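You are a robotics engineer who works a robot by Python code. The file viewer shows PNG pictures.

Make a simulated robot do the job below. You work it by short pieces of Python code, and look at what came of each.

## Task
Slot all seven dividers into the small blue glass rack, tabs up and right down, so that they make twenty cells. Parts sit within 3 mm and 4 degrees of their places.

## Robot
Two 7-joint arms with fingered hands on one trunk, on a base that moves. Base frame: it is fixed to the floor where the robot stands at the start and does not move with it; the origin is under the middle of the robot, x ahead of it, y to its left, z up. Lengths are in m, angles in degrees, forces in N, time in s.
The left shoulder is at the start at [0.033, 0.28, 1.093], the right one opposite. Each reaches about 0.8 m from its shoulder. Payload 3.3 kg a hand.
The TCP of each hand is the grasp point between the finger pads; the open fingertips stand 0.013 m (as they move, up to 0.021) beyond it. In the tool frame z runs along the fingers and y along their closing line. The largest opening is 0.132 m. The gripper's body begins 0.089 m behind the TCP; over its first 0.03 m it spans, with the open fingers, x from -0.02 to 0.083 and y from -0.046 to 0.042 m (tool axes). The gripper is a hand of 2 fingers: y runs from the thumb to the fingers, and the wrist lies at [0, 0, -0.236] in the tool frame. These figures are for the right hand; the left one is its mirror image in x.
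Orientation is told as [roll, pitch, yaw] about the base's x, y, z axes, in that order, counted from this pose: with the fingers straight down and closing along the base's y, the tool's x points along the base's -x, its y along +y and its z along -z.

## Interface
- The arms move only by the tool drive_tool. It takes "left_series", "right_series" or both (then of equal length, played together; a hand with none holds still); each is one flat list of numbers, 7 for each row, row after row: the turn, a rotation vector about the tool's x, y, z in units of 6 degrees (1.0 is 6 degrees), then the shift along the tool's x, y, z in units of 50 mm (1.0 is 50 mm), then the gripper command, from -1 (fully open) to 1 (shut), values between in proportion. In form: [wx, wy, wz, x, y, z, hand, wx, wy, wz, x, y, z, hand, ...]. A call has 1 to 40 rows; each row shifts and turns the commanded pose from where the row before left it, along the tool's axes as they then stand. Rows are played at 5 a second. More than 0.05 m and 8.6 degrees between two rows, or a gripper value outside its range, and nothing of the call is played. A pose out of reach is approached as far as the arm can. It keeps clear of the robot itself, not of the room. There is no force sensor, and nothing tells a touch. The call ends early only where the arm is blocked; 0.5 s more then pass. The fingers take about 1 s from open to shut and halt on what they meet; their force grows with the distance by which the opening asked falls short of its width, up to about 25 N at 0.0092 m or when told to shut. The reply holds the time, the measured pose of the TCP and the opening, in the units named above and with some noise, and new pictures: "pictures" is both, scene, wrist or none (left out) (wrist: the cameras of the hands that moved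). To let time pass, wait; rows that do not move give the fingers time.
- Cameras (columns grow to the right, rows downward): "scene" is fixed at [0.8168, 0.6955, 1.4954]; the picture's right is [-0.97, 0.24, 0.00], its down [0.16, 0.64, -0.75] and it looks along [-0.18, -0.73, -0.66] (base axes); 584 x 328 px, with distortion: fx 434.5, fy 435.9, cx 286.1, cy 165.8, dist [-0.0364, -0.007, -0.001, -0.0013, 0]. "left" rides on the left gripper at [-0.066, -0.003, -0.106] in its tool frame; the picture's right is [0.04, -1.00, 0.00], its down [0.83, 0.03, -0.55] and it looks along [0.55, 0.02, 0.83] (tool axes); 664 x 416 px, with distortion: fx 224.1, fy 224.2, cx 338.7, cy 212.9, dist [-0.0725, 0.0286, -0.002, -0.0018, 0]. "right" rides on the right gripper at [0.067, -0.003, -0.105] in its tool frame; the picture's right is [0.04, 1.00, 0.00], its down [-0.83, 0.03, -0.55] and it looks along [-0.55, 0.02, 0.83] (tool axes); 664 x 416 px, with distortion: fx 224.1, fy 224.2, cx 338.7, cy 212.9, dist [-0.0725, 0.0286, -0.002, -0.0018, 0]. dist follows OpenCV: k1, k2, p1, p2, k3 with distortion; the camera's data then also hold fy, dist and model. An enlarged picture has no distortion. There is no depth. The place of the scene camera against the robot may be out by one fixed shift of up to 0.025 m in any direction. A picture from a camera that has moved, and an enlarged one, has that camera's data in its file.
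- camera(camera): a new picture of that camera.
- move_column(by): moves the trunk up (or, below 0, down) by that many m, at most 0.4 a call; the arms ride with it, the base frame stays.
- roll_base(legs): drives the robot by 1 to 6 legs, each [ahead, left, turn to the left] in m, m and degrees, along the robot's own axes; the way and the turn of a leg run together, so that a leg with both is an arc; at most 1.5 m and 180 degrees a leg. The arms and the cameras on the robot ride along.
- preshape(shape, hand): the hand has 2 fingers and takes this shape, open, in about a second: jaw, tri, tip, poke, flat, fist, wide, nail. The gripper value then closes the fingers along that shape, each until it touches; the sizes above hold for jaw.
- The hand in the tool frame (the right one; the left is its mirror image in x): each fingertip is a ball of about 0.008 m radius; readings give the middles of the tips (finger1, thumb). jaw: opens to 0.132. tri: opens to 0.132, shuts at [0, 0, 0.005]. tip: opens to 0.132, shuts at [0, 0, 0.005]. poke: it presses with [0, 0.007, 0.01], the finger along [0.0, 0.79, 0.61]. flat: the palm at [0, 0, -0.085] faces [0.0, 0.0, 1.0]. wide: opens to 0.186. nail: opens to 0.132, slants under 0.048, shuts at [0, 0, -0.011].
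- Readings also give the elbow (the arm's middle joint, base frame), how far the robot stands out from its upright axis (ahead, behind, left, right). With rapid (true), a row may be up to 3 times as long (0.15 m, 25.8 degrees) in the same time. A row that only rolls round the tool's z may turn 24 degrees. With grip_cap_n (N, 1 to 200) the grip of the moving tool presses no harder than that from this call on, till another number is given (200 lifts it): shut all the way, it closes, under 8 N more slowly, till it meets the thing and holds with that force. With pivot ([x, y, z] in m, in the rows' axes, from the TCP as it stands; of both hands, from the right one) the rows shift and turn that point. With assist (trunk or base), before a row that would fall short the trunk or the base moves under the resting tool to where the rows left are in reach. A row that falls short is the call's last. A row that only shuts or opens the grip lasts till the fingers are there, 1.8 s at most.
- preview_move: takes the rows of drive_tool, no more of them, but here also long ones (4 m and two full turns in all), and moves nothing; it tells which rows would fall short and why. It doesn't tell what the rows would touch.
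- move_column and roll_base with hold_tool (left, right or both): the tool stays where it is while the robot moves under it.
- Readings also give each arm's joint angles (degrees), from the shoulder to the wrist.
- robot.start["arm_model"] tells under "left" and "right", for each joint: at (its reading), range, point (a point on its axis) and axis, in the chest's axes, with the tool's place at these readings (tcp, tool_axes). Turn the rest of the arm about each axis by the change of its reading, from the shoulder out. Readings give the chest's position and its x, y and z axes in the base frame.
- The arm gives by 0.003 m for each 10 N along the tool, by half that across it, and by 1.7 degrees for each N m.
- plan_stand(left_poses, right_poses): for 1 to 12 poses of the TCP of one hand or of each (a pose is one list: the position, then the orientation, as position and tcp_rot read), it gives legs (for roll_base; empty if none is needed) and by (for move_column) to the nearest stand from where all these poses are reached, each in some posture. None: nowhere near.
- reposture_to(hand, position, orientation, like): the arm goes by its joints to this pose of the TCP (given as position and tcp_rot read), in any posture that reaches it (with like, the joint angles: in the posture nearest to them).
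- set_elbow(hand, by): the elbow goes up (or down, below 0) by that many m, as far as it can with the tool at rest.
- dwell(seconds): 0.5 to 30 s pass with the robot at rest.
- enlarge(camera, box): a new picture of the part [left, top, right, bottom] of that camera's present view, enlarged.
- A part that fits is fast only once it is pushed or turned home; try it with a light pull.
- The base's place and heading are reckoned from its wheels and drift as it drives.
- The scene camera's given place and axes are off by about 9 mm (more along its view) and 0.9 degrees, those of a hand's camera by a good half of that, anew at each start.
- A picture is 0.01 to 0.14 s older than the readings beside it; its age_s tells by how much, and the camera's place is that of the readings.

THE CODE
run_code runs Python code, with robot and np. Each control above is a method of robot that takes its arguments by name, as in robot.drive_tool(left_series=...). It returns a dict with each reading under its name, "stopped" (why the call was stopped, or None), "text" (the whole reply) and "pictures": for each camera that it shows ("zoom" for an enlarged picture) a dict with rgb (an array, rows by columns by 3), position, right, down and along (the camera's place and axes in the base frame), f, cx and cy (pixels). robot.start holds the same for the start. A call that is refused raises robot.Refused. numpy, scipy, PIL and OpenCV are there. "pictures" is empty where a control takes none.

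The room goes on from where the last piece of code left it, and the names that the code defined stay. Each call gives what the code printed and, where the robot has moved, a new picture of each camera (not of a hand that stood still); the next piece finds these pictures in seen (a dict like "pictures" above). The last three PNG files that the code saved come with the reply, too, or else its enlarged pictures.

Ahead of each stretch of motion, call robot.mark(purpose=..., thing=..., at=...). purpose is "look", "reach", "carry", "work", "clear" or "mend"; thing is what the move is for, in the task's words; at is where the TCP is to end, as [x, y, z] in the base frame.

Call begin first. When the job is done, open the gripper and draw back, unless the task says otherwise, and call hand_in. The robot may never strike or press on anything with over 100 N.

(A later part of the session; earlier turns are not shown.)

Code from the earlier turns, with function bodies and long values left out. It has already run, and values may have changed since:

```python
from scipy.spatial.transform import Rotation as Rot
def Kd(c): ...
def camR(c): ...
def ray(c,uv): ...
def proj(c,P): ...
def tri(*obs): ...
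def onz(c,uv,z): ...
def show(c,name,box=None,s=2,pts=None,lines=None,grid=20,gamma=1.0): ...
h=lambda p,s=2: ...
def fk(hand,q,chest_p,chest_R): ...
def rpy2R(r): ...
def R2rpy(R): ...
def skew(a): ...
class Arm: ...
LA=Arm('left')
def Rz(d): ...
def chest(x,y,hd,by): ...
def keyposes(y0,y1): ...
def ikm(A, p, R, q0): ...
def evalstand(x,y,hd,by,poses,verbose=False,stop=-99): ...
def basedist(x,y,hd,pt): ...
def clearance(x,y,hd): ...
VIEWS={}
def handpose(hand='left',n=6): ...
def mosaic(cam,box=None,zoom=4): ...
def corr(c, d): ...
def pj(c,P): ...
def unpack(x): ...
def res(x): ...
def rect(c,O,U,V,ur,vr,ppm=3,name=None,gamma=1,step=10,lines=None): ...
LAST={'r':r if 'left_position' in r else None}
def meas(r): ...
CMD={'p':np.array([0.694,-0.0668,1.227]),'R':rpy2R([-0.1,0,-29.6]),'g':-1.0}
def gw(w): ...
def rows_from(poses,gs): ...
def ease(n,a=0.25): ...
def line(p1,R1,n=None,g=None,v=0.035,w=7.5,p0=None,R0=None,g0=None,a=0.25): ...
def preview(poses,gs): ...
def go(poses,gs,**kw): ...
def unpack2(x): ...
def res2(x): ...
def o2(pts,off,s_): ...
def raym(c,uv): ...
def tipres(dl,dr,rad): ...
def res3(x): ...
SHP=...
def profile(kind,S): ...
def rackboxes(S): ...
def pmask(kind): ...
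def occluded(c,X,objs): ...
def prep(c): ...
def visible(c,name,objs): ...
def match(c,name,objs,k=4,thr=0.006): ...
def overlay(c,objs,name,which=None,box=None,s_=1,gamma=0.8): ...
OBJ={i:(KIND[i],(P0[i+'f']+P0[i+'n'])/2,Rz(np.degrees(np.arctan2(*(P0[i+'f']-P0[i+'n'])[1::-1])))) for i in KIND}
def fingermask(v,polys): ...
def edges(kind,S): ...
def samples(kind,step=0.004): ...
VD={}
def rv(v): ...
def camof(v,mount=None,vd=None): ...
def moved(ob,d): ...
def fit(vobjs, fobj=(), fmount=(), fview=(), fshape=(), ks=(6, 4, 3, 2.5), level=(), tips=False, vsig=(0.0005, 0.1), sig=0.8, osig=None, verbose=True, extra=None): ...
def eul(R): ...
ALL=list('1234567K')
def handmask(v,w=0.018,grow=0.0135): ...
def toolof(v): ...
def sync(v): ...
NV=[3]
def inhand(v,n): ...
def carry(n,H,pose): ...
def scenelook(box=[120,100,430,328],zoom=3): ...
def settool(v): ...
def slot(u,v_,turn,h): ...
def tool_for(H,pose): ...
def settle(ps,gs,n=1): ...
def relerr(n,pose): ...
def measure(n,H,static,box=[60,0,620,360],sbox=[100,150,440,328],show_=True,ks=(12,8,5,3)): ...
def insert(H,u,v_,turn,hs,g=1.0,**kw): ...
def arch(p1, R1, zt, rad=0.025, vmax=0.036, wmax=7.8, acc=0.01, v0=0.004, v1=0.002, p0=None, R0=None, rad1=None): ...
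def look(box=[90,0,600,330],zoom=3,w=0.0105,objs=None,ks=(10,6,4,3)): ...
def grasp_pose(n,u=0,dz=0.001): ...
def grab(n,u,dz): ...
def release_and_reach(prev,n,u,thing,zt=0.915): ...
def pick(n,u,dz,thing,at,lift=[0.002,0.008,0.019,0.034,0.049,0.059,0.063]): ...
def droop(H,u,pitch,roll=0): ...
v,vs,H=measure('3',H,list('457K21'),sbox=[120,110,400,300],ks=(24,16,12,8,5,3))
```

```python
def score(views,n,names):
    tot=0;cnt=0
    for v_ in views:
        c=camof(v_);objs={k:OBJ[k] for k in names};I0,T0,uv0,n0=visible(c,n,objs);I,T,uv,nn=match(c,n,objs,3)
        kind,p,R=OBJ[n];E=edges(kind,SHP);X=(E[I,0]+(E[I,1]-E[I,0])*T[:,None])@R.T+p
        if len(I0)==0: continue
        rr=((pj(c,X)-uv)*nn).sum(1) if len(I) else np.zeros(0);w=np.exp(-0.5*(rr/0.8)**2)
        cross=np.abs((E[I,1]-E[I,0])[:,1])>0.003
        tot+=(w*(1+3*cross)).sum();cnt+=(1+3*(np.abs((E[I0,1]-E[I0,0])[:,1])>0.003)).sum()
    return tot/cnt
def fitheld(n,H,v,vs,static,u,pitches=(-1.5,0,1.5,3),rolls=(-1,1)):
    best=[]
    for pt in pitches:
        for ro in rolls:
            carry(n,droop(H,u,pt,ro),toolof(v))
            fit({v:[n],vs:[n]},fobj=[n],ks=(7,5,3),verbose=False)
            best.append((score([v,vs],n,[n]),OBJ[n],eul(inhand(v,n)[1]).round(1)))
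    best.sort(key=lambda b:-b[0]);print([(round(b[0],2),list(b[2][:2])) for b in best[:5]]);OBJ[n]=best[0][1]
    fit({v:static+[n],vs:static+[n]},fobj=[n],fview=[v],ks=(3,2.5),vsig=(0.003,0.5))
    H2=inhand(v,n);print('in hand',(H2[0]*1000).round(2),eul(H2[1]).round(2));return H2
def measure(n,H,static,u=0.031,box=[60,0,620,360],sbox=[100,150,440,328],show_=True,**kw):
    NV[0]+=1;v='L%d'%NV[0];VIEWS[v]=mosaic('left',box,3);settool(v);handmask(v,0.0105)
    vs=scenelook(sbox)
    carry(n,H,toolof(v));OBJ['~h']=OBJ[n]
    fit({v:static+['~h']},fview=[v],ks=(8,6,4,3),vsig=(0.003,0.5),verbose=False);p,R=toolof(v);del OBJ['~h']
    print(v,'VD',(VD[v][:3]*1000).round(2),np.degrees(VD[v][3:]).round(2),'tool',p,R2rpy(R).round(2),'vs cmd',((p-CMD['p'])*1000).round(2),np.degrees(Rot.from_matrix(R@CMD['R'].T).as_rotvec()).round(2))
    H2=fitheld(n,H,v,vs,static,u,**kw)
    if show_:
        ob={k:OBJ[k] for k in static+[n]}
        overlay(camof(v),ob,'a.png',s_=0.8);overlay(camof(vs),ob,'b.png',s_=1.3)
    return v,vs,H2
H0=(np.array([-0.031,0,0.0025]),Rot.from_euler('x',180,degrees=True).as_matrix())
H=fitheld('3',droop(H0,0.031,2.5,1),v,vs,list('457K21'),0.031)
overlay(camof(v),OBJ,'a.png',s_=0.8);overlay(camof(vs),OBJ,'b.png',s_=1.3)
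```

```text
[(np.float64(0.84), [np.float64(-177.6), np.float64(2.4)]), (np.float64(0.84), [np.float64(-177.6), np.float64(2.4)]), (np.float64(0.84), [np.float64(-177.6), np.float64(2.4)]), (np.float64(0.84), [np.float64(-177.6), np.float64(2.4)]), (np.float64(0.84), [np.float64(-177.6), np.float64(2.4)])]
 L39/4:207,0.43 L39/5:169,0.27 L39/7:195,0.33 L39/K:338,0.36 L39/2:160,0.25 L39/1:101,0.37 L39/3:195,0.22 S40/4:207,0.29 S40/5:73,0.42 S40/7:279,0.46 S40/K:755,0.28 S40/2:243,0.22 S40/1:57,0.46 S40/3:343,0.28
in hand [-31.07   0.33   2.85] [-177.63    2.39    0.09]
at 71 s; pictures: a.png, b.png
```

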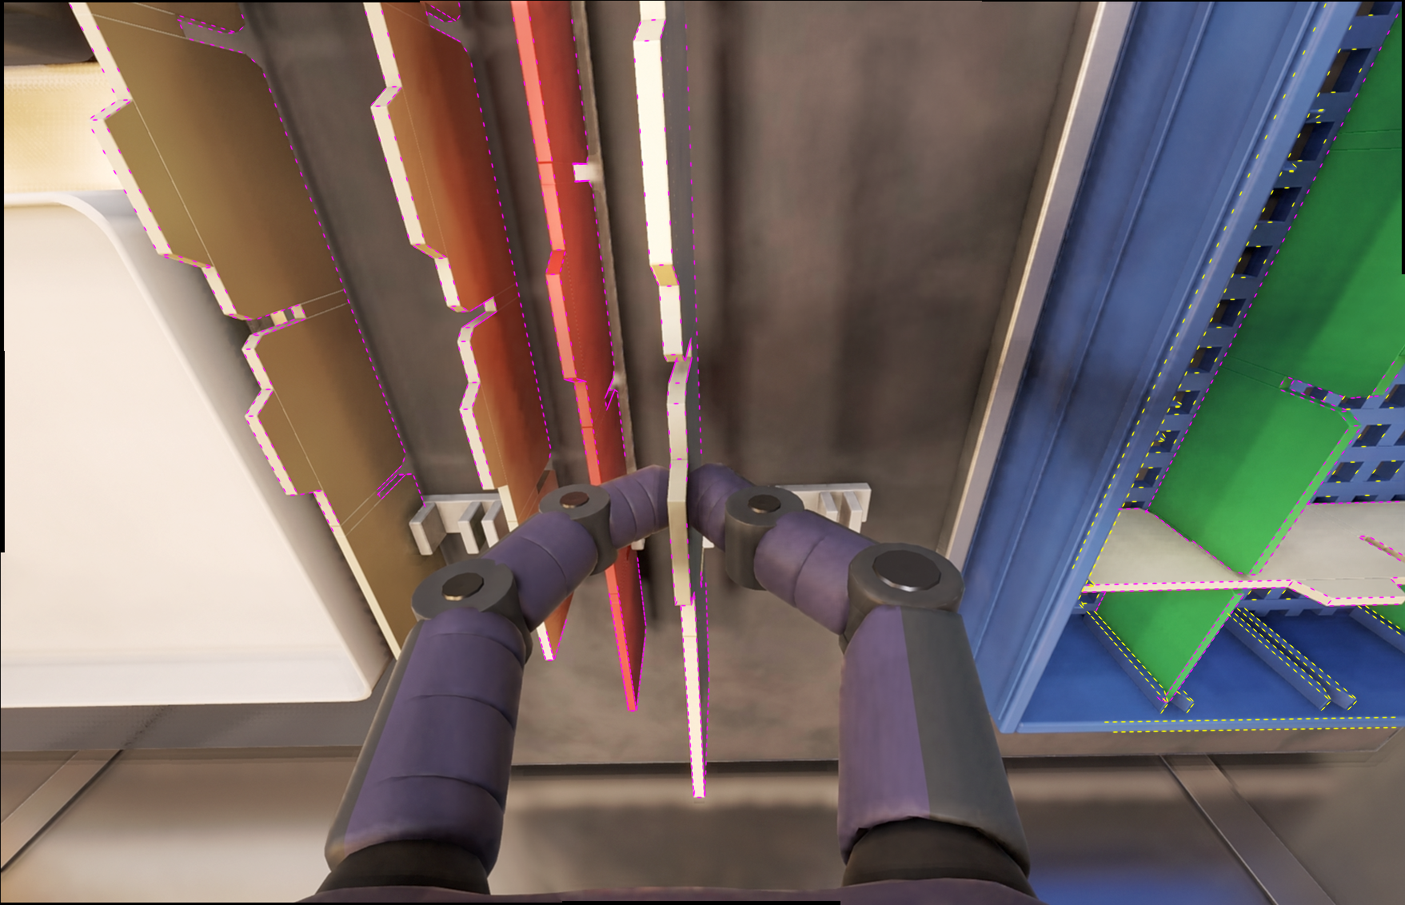

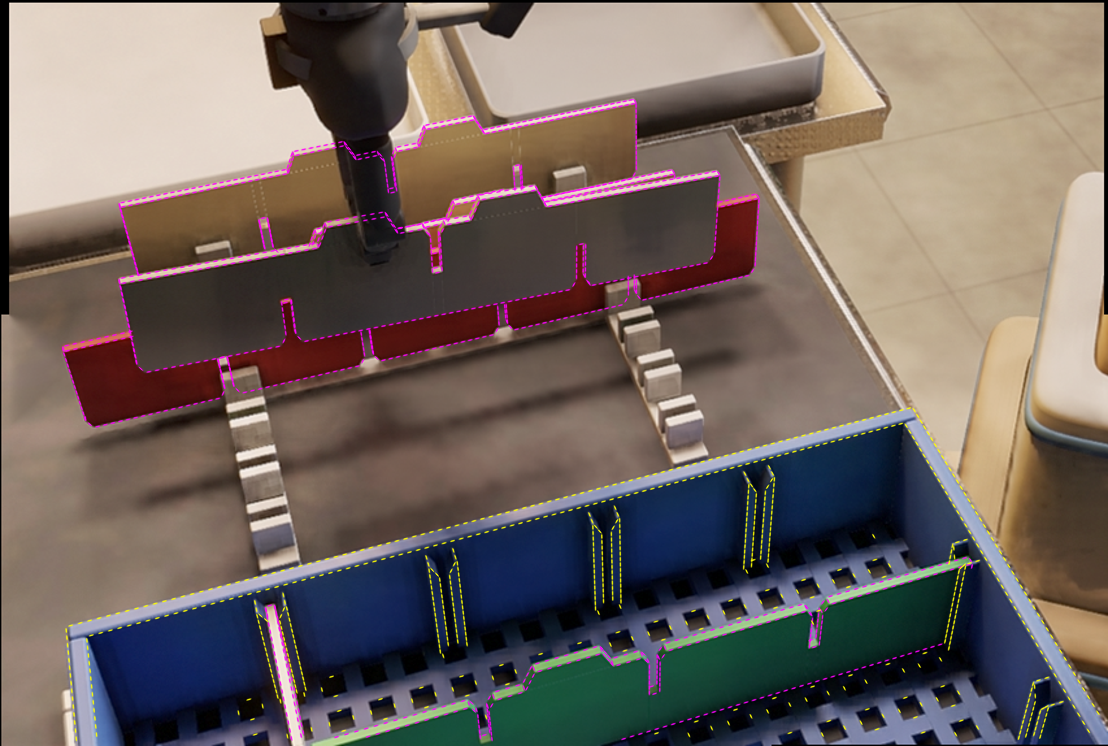

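```python
def carry_to(H,u,v_,turn,h=0.085,zt=0.968):
    tp,tR=tool_for(H,slot(u,v_,turn,h))
    ps=arch(tp,tR,zt,rad=0.022,v0=0.004,acc=0.007,wmax=7.0);ps,gs=settle(ps,[1.0]*len(ps))
    t_=preview(ps+[tool_for(H,slot(u,v_,turn,h_)) for h_ in (0.06,0.03,-0.002)],gs+[1.0]*3);print(len(ps),t_)
    assert t_.startswith('every row')
    return go(ps,gs)
sync(v)
H=droop(H,0.031,1.8,0.5)
r=carry_to(H,0.0394,0.0002,-90)
v,vs,H=measure('3',H,['K','2','6','1'],sbox=[100,170,400,328],pitches=(-2,-1,0,1,2))
relerr('3',slot(0.0394,0.0002,-90,0.085))
```

```text
22 every row is in reach
left fingertips at the last pose, as now bent (base frame): [[0.782, 0.311, 0.846], [0.796, 0.312, 0.846]]
t 75.7 stopped None pos [0.7898 0.3109 0.9378] rpy [3.0, -4.4, 95.7] w 0.0007 | err mm [ 1.4 -0.3  0.9] deg [ 0.2   0.15 -0.02]
   q [108.0, 68.4, -130.8, 79.2, -72.3, 9.7, -44.9] chest [0.2388, -0.0343, 1.2938] base [0.2301, -0.0311, -29.4] tips [[-0.0004, 0.0067, 0.0051], [0.0003, -0.0066, 0.0042]]
L41 VD [-1.68  0.11 -1.38] [-0.04  0.09  0.03] tool [0.7883 0.3118 0.9374] [ 3.18 -4.47 95.72] vs cmd [-0.17  0.61  0.47] [0.25 0.33 0.02]
[(np.float64(0.69), [np.float64(-177.5), np.float64(3.9)]), (np.float64(0.69), [np.float64(-177.5), np.float64(4.0)]), (np.float64(0.69), [np.float64(-177.5), np.float64(4.0)]), (np.float64(0.69), [np.float64(-177.5), np.float64(3.9)]), (np.float64(0.69), [np.float64(-177.5), np.float64(3.9)])]
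 L41/K:1075,0.28 L41/2:146,0.31 L41/6:307,0.40 L41/1:163,0.32 L41/3:195,0.27 S42/K:940,0.29 S42/2:321,0.24 S42/1:98,0.43 S42/3:149,0.48
in hand [-31.07   0.19   3.62] [-177.47    3.92   -0.01]
3 top centre err mm [-0.55  0.01  0.82] angles [-0.64  0.55  0.18] bottom ends [-1.12 -1.13  2.33] [-1.13 -0.19 -0.67]
at 76 s; pictures: scene, left, a.png, b.png
```

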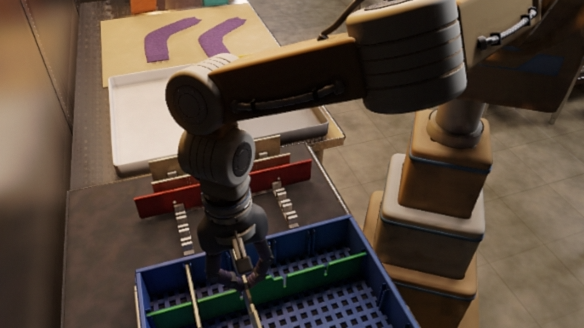

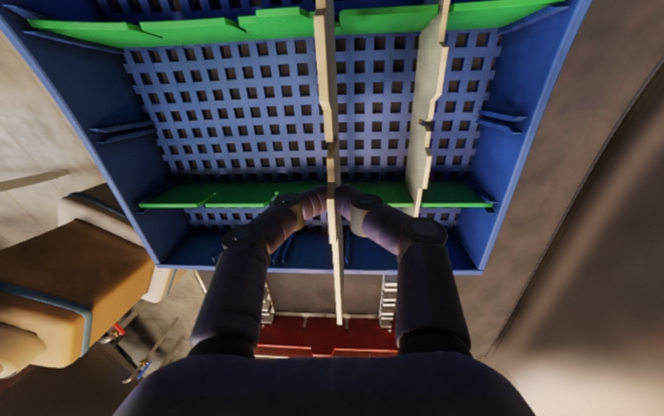

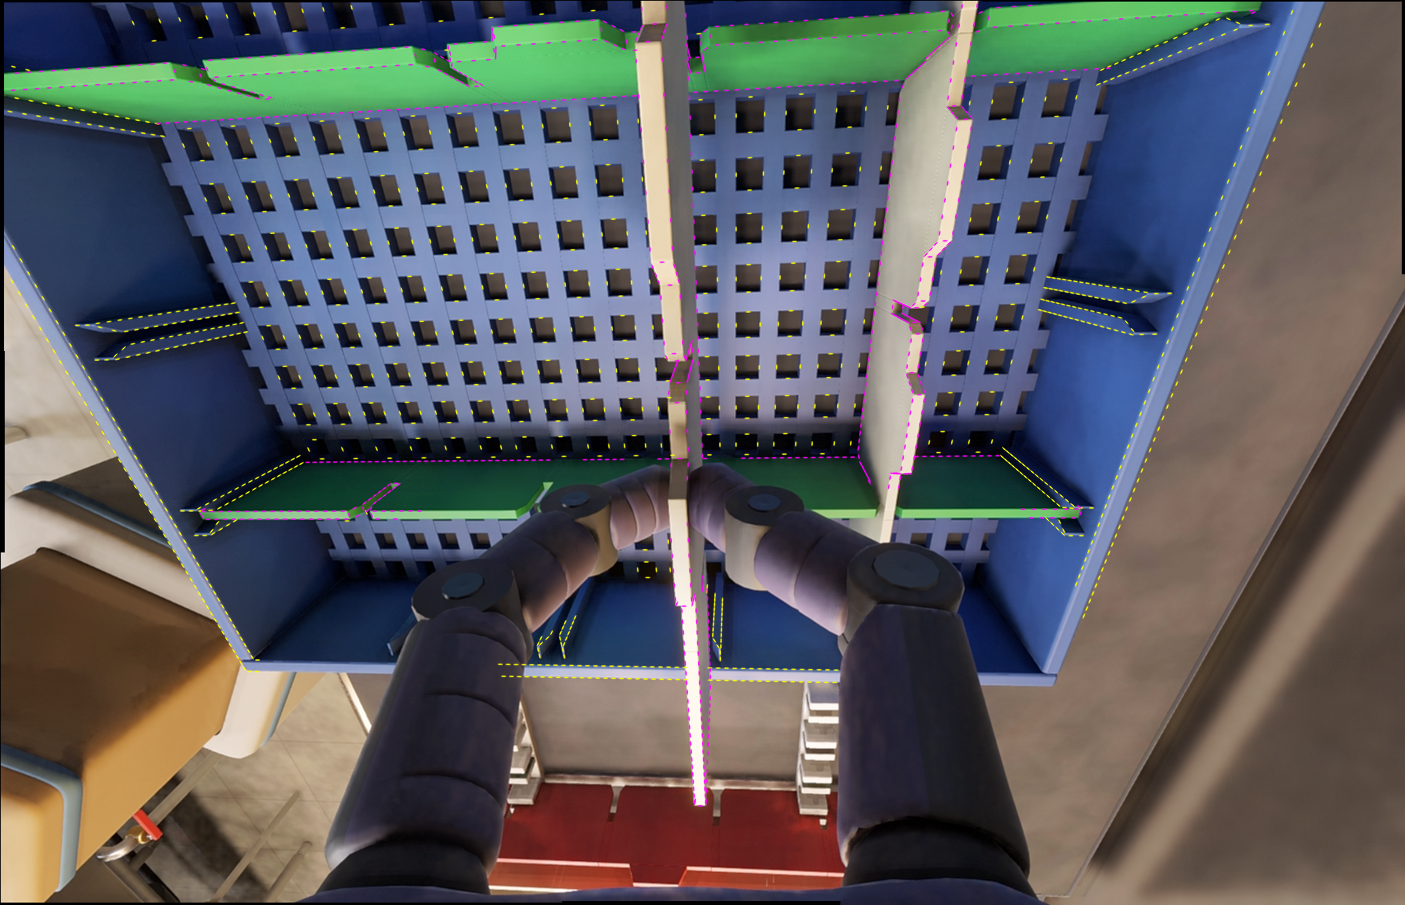

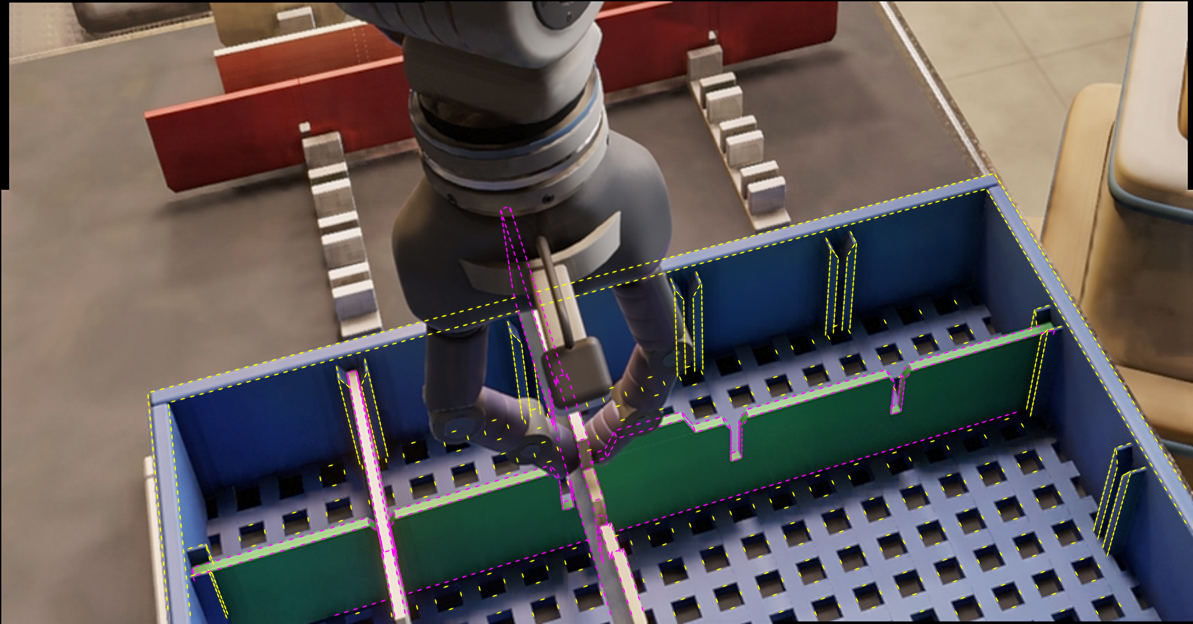

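```python
HW=[0.082,0.078,0.074,0.070,0.066,0.061,0.056,0.049,0.041,0.033,0.027,0.020,0.012,0.006,0.002,0,-0.0008,-0.0008]
sync(v)
H=droop(H,0.031,0.5,0)
r=insert(H,0.0394,0.0002,-90,HW)
v,vs,H=measure('3',H,['K','2','6','1'],sbox=[100,170,400,328],pitches=(-1,0,1))
relerr('3',slot(0.039,0.0,-90,0.0))
```

```text
t 79.3 stopped None pos [0.7891 0.3102 0.8523] rpy [2.4, -4.4, 95.3] w 0.0009 | err mm [ 0.9 -1.   1.3] deg [-0.   -0.14 -0.3 ]
   q [90.5, 64.1, -128.7, 72.7, -57.4, 9.2, -43.7] chest [0.2378, -0.0343, 1.2894] base [0.23, -0.0311, -29.4] tips [[0.0002, 0.0074, 0.0043], [0.0003, -0.0066, 0.0042]]
L43 VD [-1.35 -0.53 -1.43] [-0.04 -0.    0.1 ] tool [0.7883 0.3112 0.8519] [ 2.22 -4.51 95.35] vs cmd [0.12 0.02 0.91] [ 0.12 -0.31 -0.26]
[(np.float64(0.6), [np.float64(-177.8), np.float64(4.6)]), (np.float64(0.6), [np.float64(-177.8), np.float64(4.6)]), (np.float64(0.6), [np.float64(-177.8), np.float64(4.6)]), (np.float64(0.59), [np.float64(-177.8), np.float64(4.3)]), (np.float64(0.58), [np.float64(-177.8), np.float64(3.7)])]
 L43/K:819,0.37 L43/2:149,0.32 L43/6:52,0.63 L43/1:105,0.35 L43/3:176,0.23 S44/K:918,0.30 S44/2:310,0.26 S44/1:98,0.43 S44/3:70,1.01
in hand [-31.06   0.41   3.81] [-177.79    4.66   -0.24]
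3 top centre err mm [-0.17  0.45  0.24] angles [ 0.02 -0.14 -0.01] bottom ends [-0.02  0.5  -0.14] [-0.02  0.44  0.62]
at 79 s; pictures: scene, left, a.png, b.png
```

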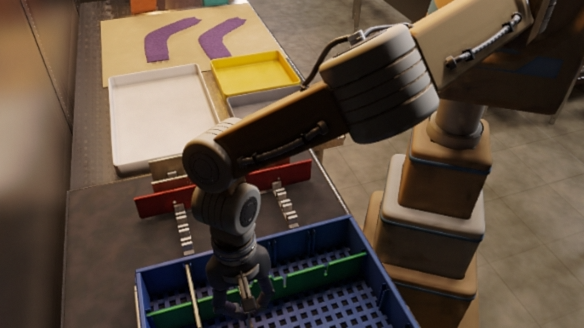

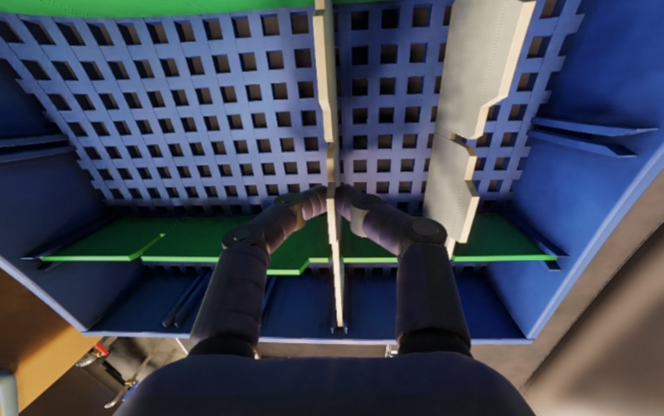

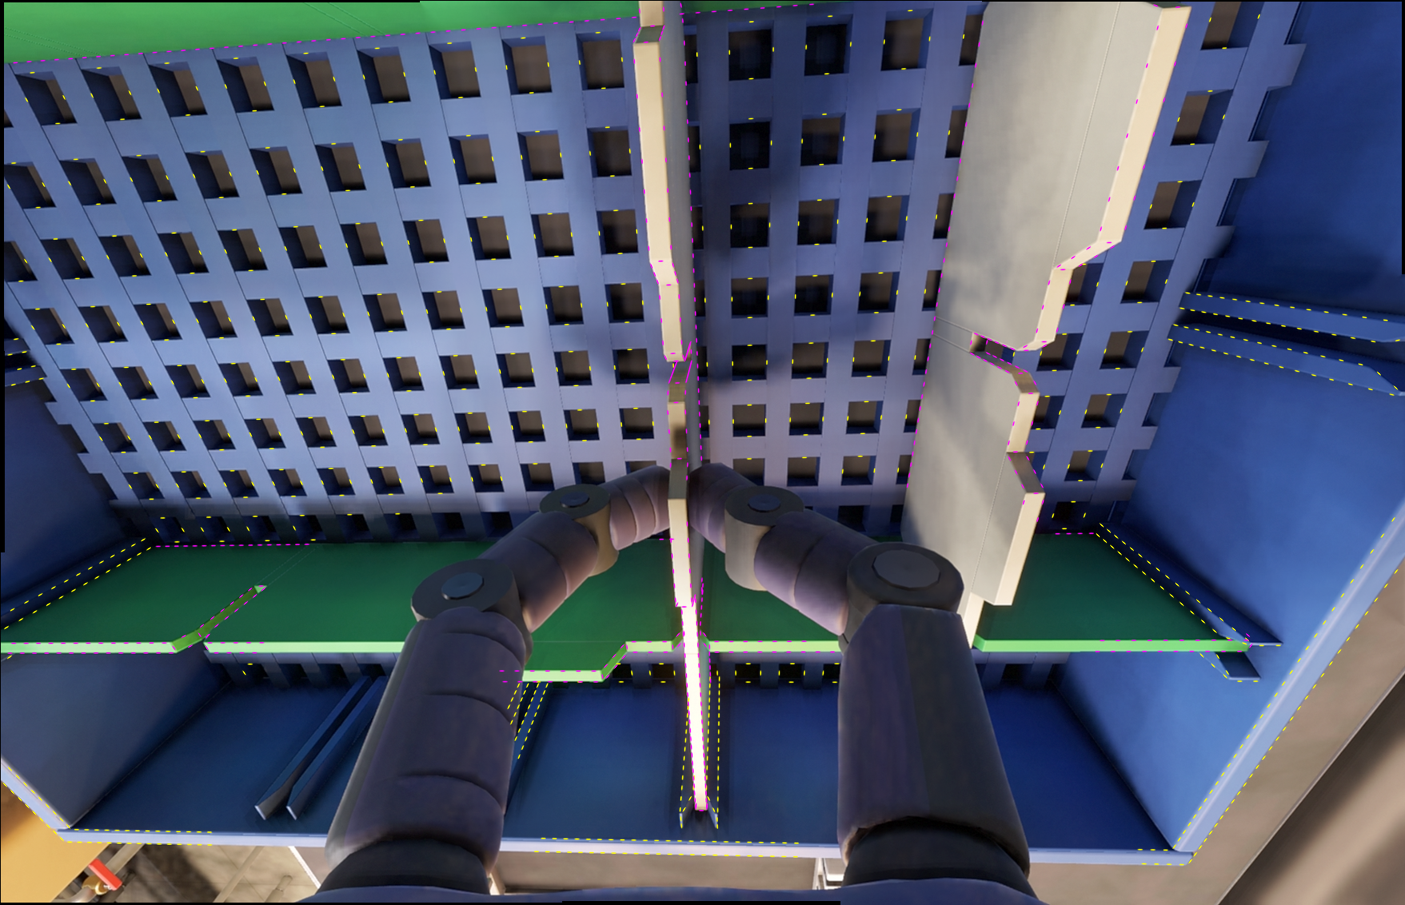

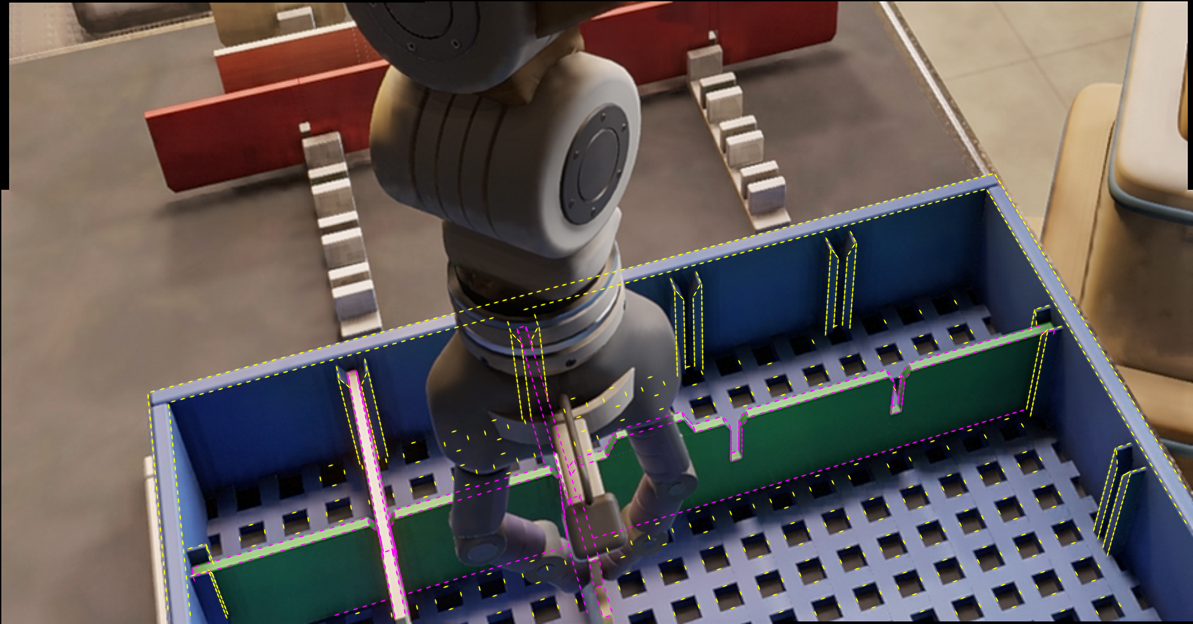

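```python
sync(v)
r=release_and_reach('second white short divider','5',-0.031,'third white short divider')
v=look(objs=list('457K213'),w=0.016,box=[60,0,664,330]);vs=scenelook([120,125,430,328])
fit({v:ALL,vs:ALL},fobj=['5','3'],fview=[v],ks=(4,3),vsig=(0.003,0.5),level=['5']);print(OBJ['5'][1],eul(OBJ['5'][2]));relerr('3',slot(0.039,0.0,-90,0.0))
overlay(camof(v),OBJ,'a.png',s_=0.7);overlay(camof(vs),OBJ,'b.png',s_=1.2)
```

```text
t 80.3 stopped None pos [0.7893 0.3111 0.8521] rpy [2.3, -4.5, 95.3] w 0.0159 | err mm [ 1.  -0.1  0.2] deg [-0.01  0.08 -0.05]
   q [90.5, 64.2, -128.7, 73.0, -57.3, 8.9, -43.5] chest [0.2388, -0.0344, 1.2888] base [0.2301, -0.0311, -29.4] tips [[-0.0001, 0.0162, 0.0051], [-0.0003, -0.0157, 0.0047]]
17 every row is in reach
left fingertips at the last pose, as now bent (base frame): [[0.757, -0.066, 0.881], [0.754, -0.034, 0.88]]
t 84.0 stopped None pos [ 0.7554 -0.05    0.8865] rpy [0.1, -0.2, -174.4] w 0.0162 | err mm [ 1.8 -0.8  1.5] deg [-0.12  0.19 -0.18]
   q [85.2, 19.9, -107.3, 64.7, -70.4, 3.5, 81.4] chest [0.2391, -0.036, 1.2929] base [0.2301, -0.0311, -29.4] tips [[-0.0001, 0.0162, 0.0051], [-0.0003, -0.0157, 0.0047]]
 L45/4:223,0.25 L45/5:274,0.30 L45/7:207,0.21 L45/K:166,1.02 L45/2:70,0.41 L45/1:51,0.42 L45/3:23,0.32
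L45 VD [-0.02  0.5  -1.21] [0.03 0.13 0.16] tool [ 0.7558 -0.0498  0.8861] [   0.16   -0.21 -174.27] vs cmd [ 2.19 -0.62  1.07] [-0.18  0.2  -0.05]
 L45/1:51,0.39 L45/2:70,0.41 L45/3:23,0.34 L45/4:222,0.27 L45/5:275,0.29 L45/7:208,0.23 L45/K:166,1.02 S46/1:103,0.47 S46/2:336,0.20 S46/3:106,0.35 S46/4:395,0.30 S46/5:210,0.41 S46/7:304,0.49 S46/K:1013,0.28
[ 0.7843 -0.0461  0.8511] [ 0.0214 -0.001   5.7618]
3 top centre err mm [-0.1   0.43  0.36] angles [-0.09 -0.08  0.02] bottom ends [-0.02  0.29  0.16] [-0.02  0.4   0.57]
at 84 s; pictures: scene, left, a.png, b.png
```

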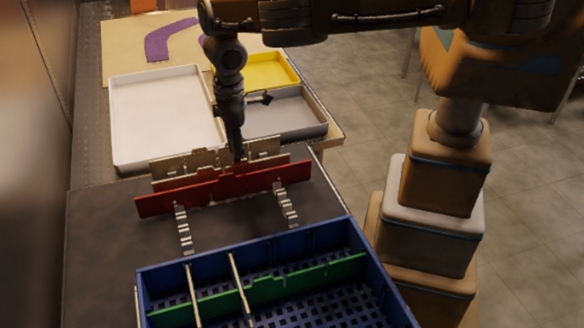

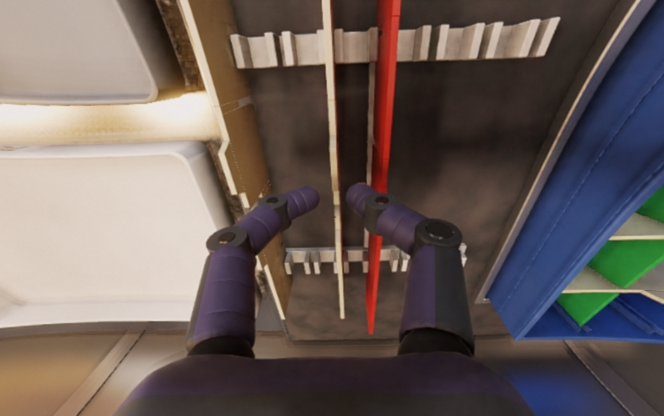

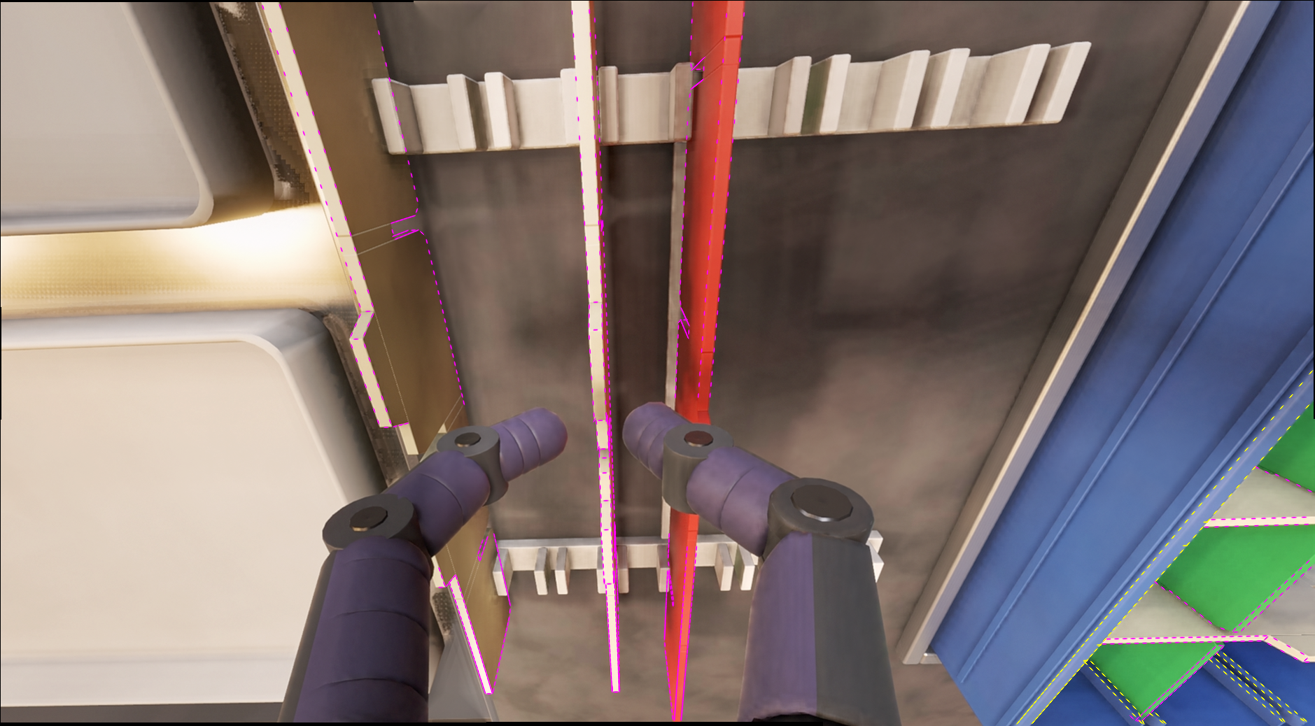

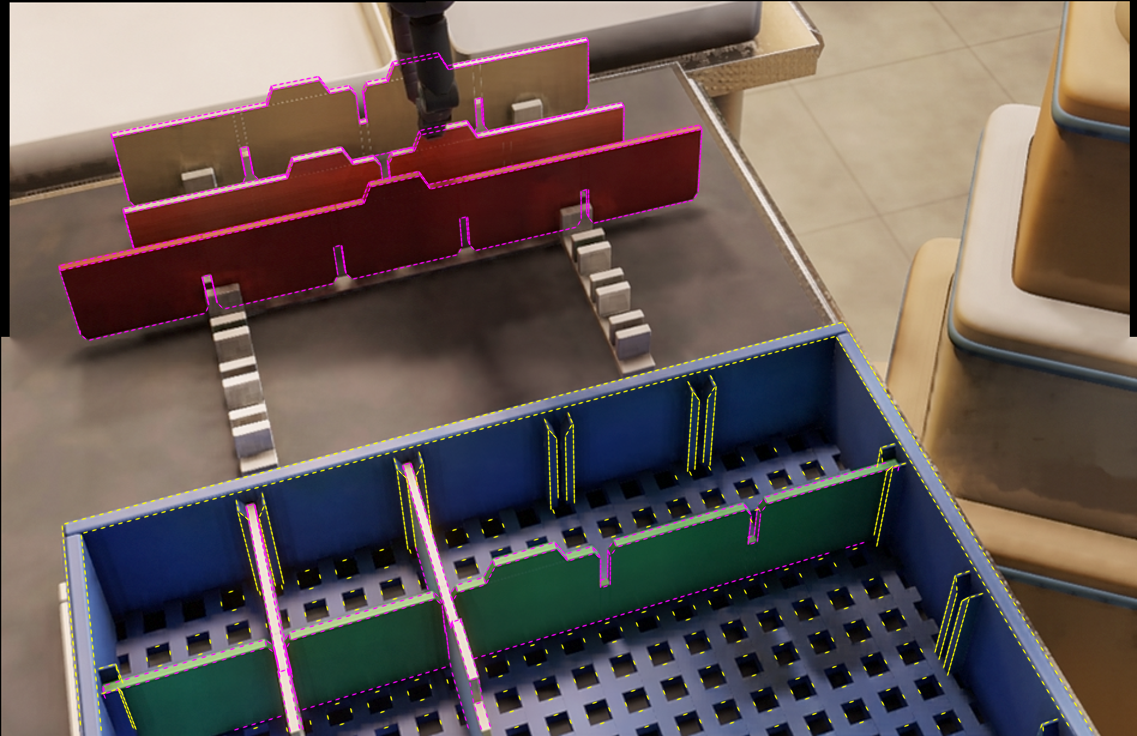

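```python
sync(v)
H=pick('5',-0.031,0.002,'third white short divider',slot(-0.039,0.031,0,0)[0])
H=droop(H,-0.031,2.4,1.5)
v,vs,H=measure('5',H,list('47K213'),u=-0.031,sbox=[120,90,400,300]);print(OBJ['5'][1],eul(OBJ['5'][2]))
```

```text
t 86.4 stopped None pos [ 0.7536 -0.048   0.8513] rpy [0.2, -0.1, -174.4] w 0.0014 | err mm [ 0.1  1.2 -1.8] deg [-0.21  0.08 -0.16]
   q [81.1, 18.2, -108.5, 60.4, -66.7, 2.5, 79.3] chest [0.2391, -0.0361, 1.2929] base [0.2301, -0.0311, -29.4] tips [[-0.0001, 0.0075, 0.0038], [-0.0004, -0.0057, 0.004]]
t 88.2 stopped None pos [ 0.7532 -0.0497  0.9165] rpy [0.3, -0.2, -174.5] w 0.0017 | err mm [-0.3 -0.5  0.4] deg [-0.32  0.17 -0.26]
   q [91.0, 21.3, -109.9, 70.9, -71.1, 6.8, 85.8] chest [0.2383, -0.0361, 1.2901] base [0.2301, -0.0311, -29.4] tips [[-0.0001, 0.0075, 0.0038], [-0.0004, -0.0057, 0.004]]
L47 VD [ 0.25 -0.41 -1.47] [0.01 0.05 0.04] tool [ 0.7536 -0.0495  0.9163] [   0.37   -0.11 -174.36] vs cmd [ 0.1  -0.29  0.2 ] [-0.38  0.07 -0.12]
[(np.float64(0.79), [np.float64(-177.8), np.float64(-2.5)]), (np.float64(0.79), [np.float64(-177.8), np.float64(-2.5)]), (np.float64(0.79), [np.float64(-177.8), np.float64(-2.5)]), (np.float64(0.79), [np.float64(-177.8), np.float64(-2.6)]), (np.float64(0.79), [np.float64(-177.7), np.float64(-2.5)])]
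 L47/4:223,0.28 L47/7:198,0.16 L47/K:270,0.52 L47/2:64,0.36 L47/1:51,0.39 L47/3:25,0.25 L47/5:240,0.25 S48/4:396,0.31 S48/7:62,0.44 S48/K:732,0.31 S48/2:230,0.20 S48/1:58,0.47 S48/3:64,0.39 S48/5:340,0.27
in hand [31.4   1.28  1.95] [-177.75   -2.54   -0.09]
[ 0.785  -0.0477  0.9143] [1.8879 2.6586 5.7208]
at 88 s; pictures: scene, left, a.png, b.png
```

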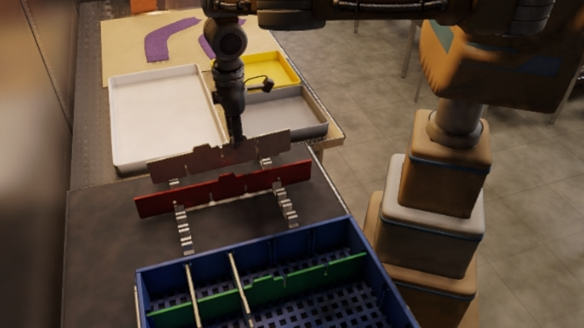

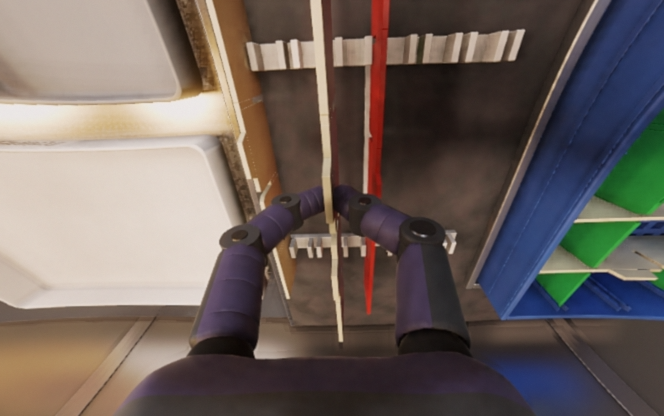

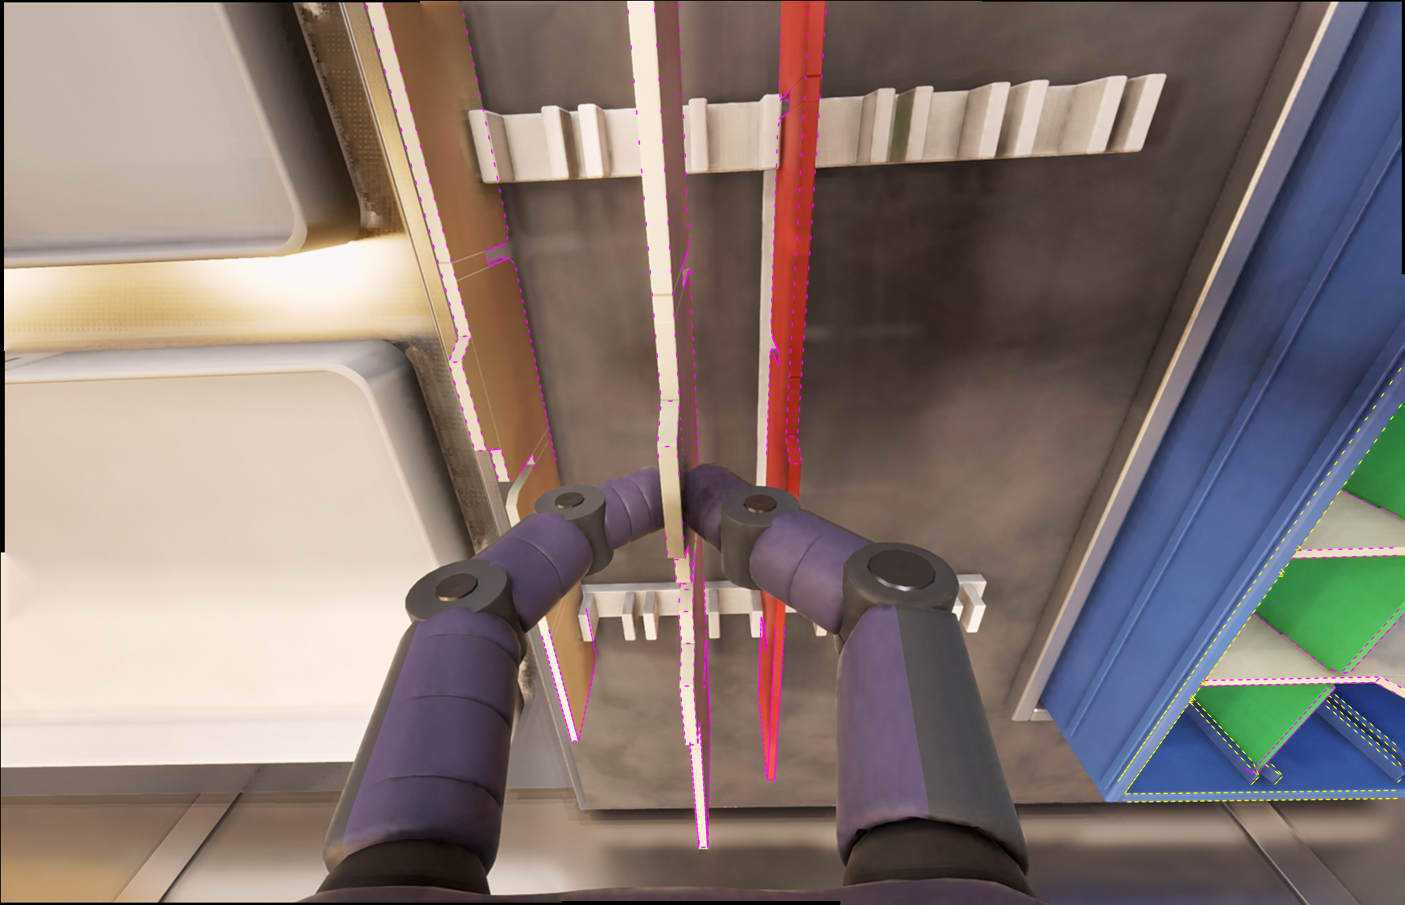

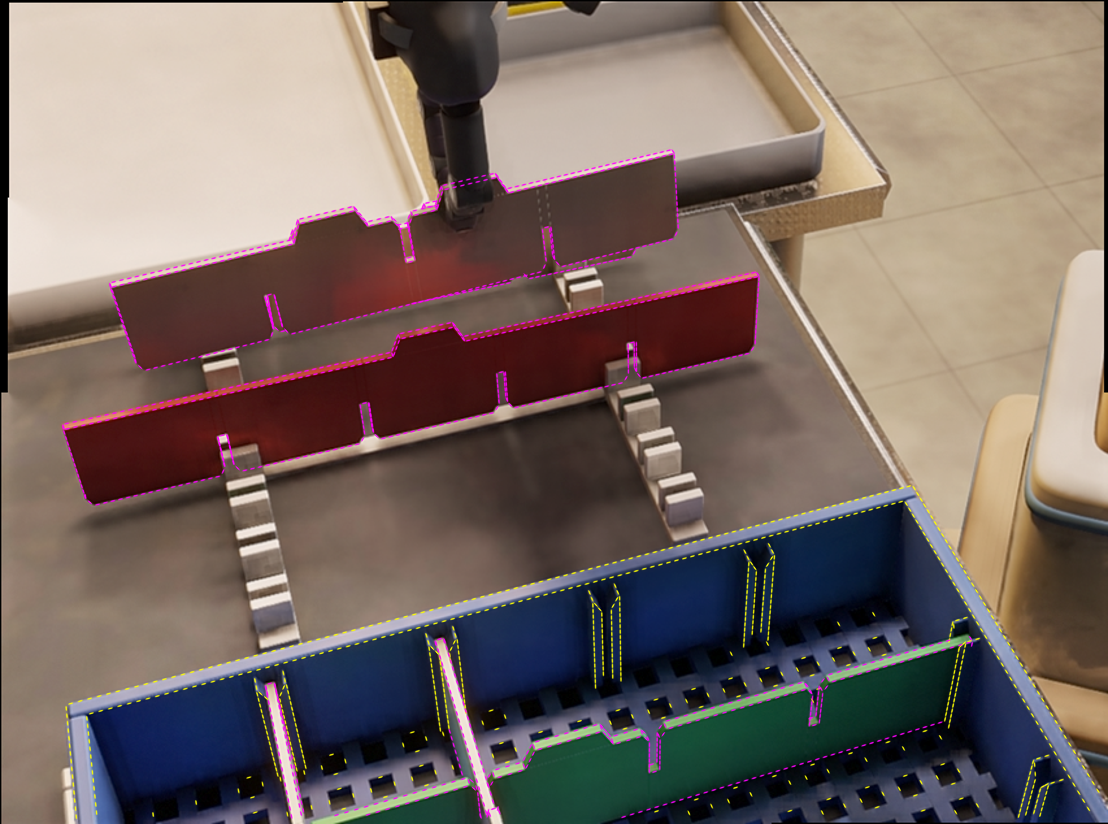

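```python
sync(v)
H=droop(H,-0.031,1.7,0.3)
r=carry_to(H,-0.0386,0.0002,-90)
v,vs,H=measure('5',H,['K','2','6','1','3'],u=-0.031,sbox=[120,190,420,328],pitches=(-2,-1,0,1,2))
relerr('5',slot(-0.0386,0.0002,-90,0.085))
```

```text
22 left hand would fall short: row 15, 16, 17, 18 (row 15: joint 3, 5 at its end (1 is at the shoulder); short by 0.014 m and 3.0 degrees; another posture of the arm reaches the last pose; with assist the robot looks for a place from which the rows are in reach)
left fingertips at the last pose, as now bent (base frame): [[0.695, 0.365, 0.847], [0.709, 0.367, 0.846]]
Traceback (most recent call last):
  File "code51", line 4, in <module>
    r=carry_to(H,-0.0386,0.0002,-90)
  File "code47", line 6, in carry_to
    assert t_.startswith('every row')
           ~~~~~~~~~~~~~^^^^^^^^^^^^^
AssertionError
at 88 s; pictures: scene
```

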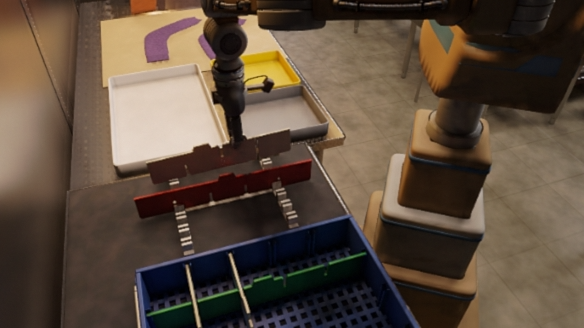

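```python
def prev_carry(H,u,v_,turn,h,zt,**kw):
    tp,tR=tool_for(H,slot(u,v_,turn,h))
    ps=arch(tp,tR,zt,rad=0.022,v0=0.004,acc=0.007,wmax=7.0,**kw);ps,gs=settle(ps,[1.0]*len(ps))
    return ps,gs,preview(ps+[tool_for(H,slot(u,v_,turn,h_)) for h_ in (0.06,0.03,-0.002)],gs+[1.0]*3).split('\n')[0]
for zt in (0.958,0.95): print(zt,prev_carry(H,-0.0386,0.0002,-90,0.085,zt)[2])
cpos=np.array(LAST['r']['chest position']);cax=np.array(LAST['r']['chest axes']).T
def ikat(pose,by=0,q0=None):
    q0=np.radians([105,70,-125,90,-70,5,-40]) if q0 is None else q0
    q,m,P=ikm(LA,cax.T@(pose[0]-cpos-[0,0,by]),cax.T@pose[1],q0);return np.degrees(q).round(0),round(m,1)
H2=droop((np.array([-0.031,0,0.002]),Rot.from_euler('x',180,degrees=True).as_matrix()),0.031,4.2,2.5)
for by in (0,0.04,0.08):
  for u in (-0.039,-0.117):
    for nm,Hh in (('near',H),('far',H2)):
        print(by,u,nm,[ikat(tool_for(Hh,slot(u,0,-90,h_)),by) for h_ in (0.11,0.085,0)])
for by in (0,-0.04):
    for u in (-0.031,0.031): print('D7',by,u,ikat(grasp_pose('7',u),by,np.radians([85,5,-120,40,-60,20,80])))
print('D4',[ikat(grasp_pose('4',0),by,np.radians([85,15,-120,40,-60,20,80])) for by in(0,0.04,0.08)])
```

```text
0.958 every row is in reach
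0.95 every row is in reach
0 -0.039 near [(array([ -1., 112., -35., 103., -49.,  19., -43.]), np.float64(35.4)), (array([ -6., 109., -33., 101., -46.,  16., -44.]), np.float64(38.1)), (array([  81.,   89., -117.,   89.,  -54.,    6.,  -55.]), np.float64(30.2))]
0 -0.039 far [(array([ 132.,   81., -144.,  107.,  -81.,    2.,  -31.]), np.float64(3.0)), (array([ 122.,   81., -139.,  105.,  -76.,   -0.,  -32.]), np.float64(7.7)), (array([  89.,   76., -123.,   96.,  -60.,   -4.,  -35.]), np.float64(23.7))]
0 -0.117 near [(array([ 45., 112., -70., 121., -61.,   7., -42.]), np.float64(23.1)), (array([ 49., 109., -77., 119., -59.,   3., -44.]), np.float64(25.2)), (array([  69.,   99., -111.,  108.,  -48.,   -4.,  -50.]), np.float64(35.7))]
0 -0.117 far [(array([ -3., 104., -17., 130., -70.,  -1., -17.]), np.float64(13.8)), (array([-12., 102., -13., 128., -68.,  -5., -18.]), np.float64(16.2)), (array([  87.,   84., -124.,  116.,  -61.,  -16.,  -26.]), np.float64(23.4))]
0.04 -0.039 near [(array([-11., 107., -31., 100., -44.,  15., -44.]), np.float64(39.7)), (array([-20., 105., -25.,  97., -42.,  14., -44.]), np.float64(42.3)), (array([  63.,   84., -108.,   83.,  -45.,    7.,  -54.]), np.float64(39.3))]
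0.04 -0.039 far [(array([ 116.,   80., -136.,  104.,  -73.,   -1.,  -32.]), np.float64(10.7)), (array([ 106.,   79., -131.,  102.,  -68.,   -3.,  -33.]), np.float64(15.5)), (array([  76.,   72., -117.,   90.,  -54.,   -5.,  -37.]), np.float64(30.1))]
0.04 -0.117 near [(array([ 51., 107., -82., 117., -57.,   2., -45.]), np.float64(26.7)), (array([ 56., 104., -90., 114., -54.,  -1., -47.]), np.float64(29.6)), (array([  53.,   93., -105.,  102.,  -37.,   -3.,  -49.]), np.float64(41.5))]
0.04 -0.117 far [(array([-19., 100.,  -9., 126., -66.,  -7., -19.]), np.float64(17.9)), (array([ 111.,   88., -136.,  122.,  -73.,  -12.,  -23.]), np.float64(11.3)), (array([  70.,   80., -115.,  109.,  -52.,  -17.,  -29.]), np.float64(31.7))]
0.08 -0.039 near [(array([-25., 102., -20.,  95., -43.,  12., -46.]), np.float64(41.4)), (array([  84.,   89., -118.,   89.,  -55.,    5.,  -55.]), np.float64(28.8)), (array([  57.,   77., -110.,   76.,  -36.,   10.,  -53.]), np.float64(36.8))]
0.08 -0.039 far [(array([ 100.,   78., -129.,  100.,  -66.,   -3.,  -34.]), np.float64(18.3)), (array([  91.,   76., -124.,   97.,  -61.,   -4.,  -35.]), np.float64(22.8)), (array([  65.,   68., -112.,   82.,  -49.,   -5.,  -40.]), np.float64(35.4))]
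0.08 -0.117 near [(array([ 59., 103., -96., 113., -53.,  -2., -48.]), np.float64(31.5)), (array([  67.,  100., -108.,  109.,  -49.,   -4.,  -49.]), np.float64(34.9)), (array([  41.,   86., -100.,   95.,  -29.,   -3.,  -50.]), np.float64(46.6))]
0.08 -0.117 far [(array([ 102.,   87., -131.,  120.,  -68.,  -14.,  -24.]), np.float64(15.7)), (array([  89.,   84., -125.,  117.,  -62.,  -15.,  -26.]), np.float64(22.2)), (array([  57.,   75., -109.,  102.,  -46.,  -17.,  -33.]), np.float64(38.2))]
D7 0 -0.031 (array([  80.,   -7., -135.,   26.,  -58.,   33.,   82.]), np.float64(11.8))
D7 0 0.031 (array([  76.,   -7., -182.,   12.,   -0.,   64.,  131.]), -50)
D7 -0.04 -0.031 (array([  88.,   -2., -129.,   39.,  -62.,   27.,   84.]), np.float64(18.3))
D7 -0.04 0.031 (array([  82.,   -8., -172.,   17.,  -20.,   63.,  114.]), np.float64(-25.2))
D4 [(array([  86.,   21., -121.,   61.,  -58.,   12.,   79.]), np.float64(25.5)), (array([  80.,   18., -122.,   52.,  -55.,   12.,   76.]), np.float64(24.9)), (array([  74.,   12., -128.,   40.,  -49.,   18.,   76.]), np.float64(19.1))]
at 88 s; pictures: scene
```

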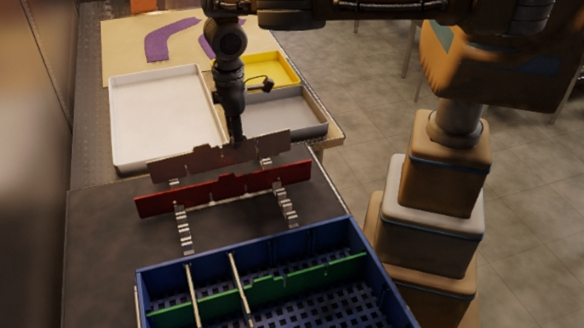

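```python
r=carry_to(H,-0.0386,0.0002,-90,zt=0.953)
v,vs,H=measure('5',H,['K','2','6','1','3'],u=-0.031,sbox=[120,190,420,328],pitches=(-2,-1,0,1,2))
relerr('5',slot(-0.0386,0.0002,-90,0.085))
```

```text
21 every row is in reach
left fingertips at the last pose, as now bent (base frame): [[0.696, 0.365, 0.847], [0.709, 0.367, 0.846]]
t 92.6 stopped None pos [0.7032 0.3656 0.9373] rpy [2.4, 3.8, 96.1] w 0.0017 | err mm [-2.2 -0.4  1.5] deg [ 0.46 -0.11  0.31]
   q [104.6, 97.5, -114.0, 97.1, -80.0, 1.3, -54.7] chest [0.2379, -0.0326, 1.2955] base [0.2301, -0.0311, -29.4] tips [[-0.0001, 0.0075, 0.0038], [-0.0004, -0.0057, 0.004]]
L49 VD [-2.05 -0.25 -0.58] [ 0.01 -0.15  0.04] tool [0.7014 0.3666 0.937 ] [ 2.34  3.8  96.13] vs cmd [-3.97  0.64  1.12] [ 0.46 -0.17  0.34]
[(np.float64(0.64), [np.float64(-177.4), np.float64(-4.3)]), (np.float64(0.64), [np.float64(-177.4), np.float64(-4.3)]), (np.float64(0.64), [np.float64(-177.5), np.float64(-4.3)]), (np.float64(0.64), [np.float64(-177.5), np.float64(-4.3)]), (np.float64(0.64), [np.float64(-177.5), np.float64(-4.3)])]
 L49/K:1107,0.33 L49/2:50,0.48 L49/6:289,0.36 L49/1:169,0.40 L49/3:147,0.25 L49/5:235,0.37 S50/K:899,0.30 S50/2:261,0.27 S50/1:98,0.43 S50/3:106,0.34 S50/5:154,0.46
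in hand [31.64  1.07  3.25] [-177.47   -4.29   -0.3 ]
5 top centre err mm [-0.85 -3.45  0.51] angles [0.16 0.48 0.48] bottom ends [-1.34 -4.59  1.81] [-1.36 -1.99 -0.8 ]
at 93 s; pictures: scene, left, a.png, b.png
```

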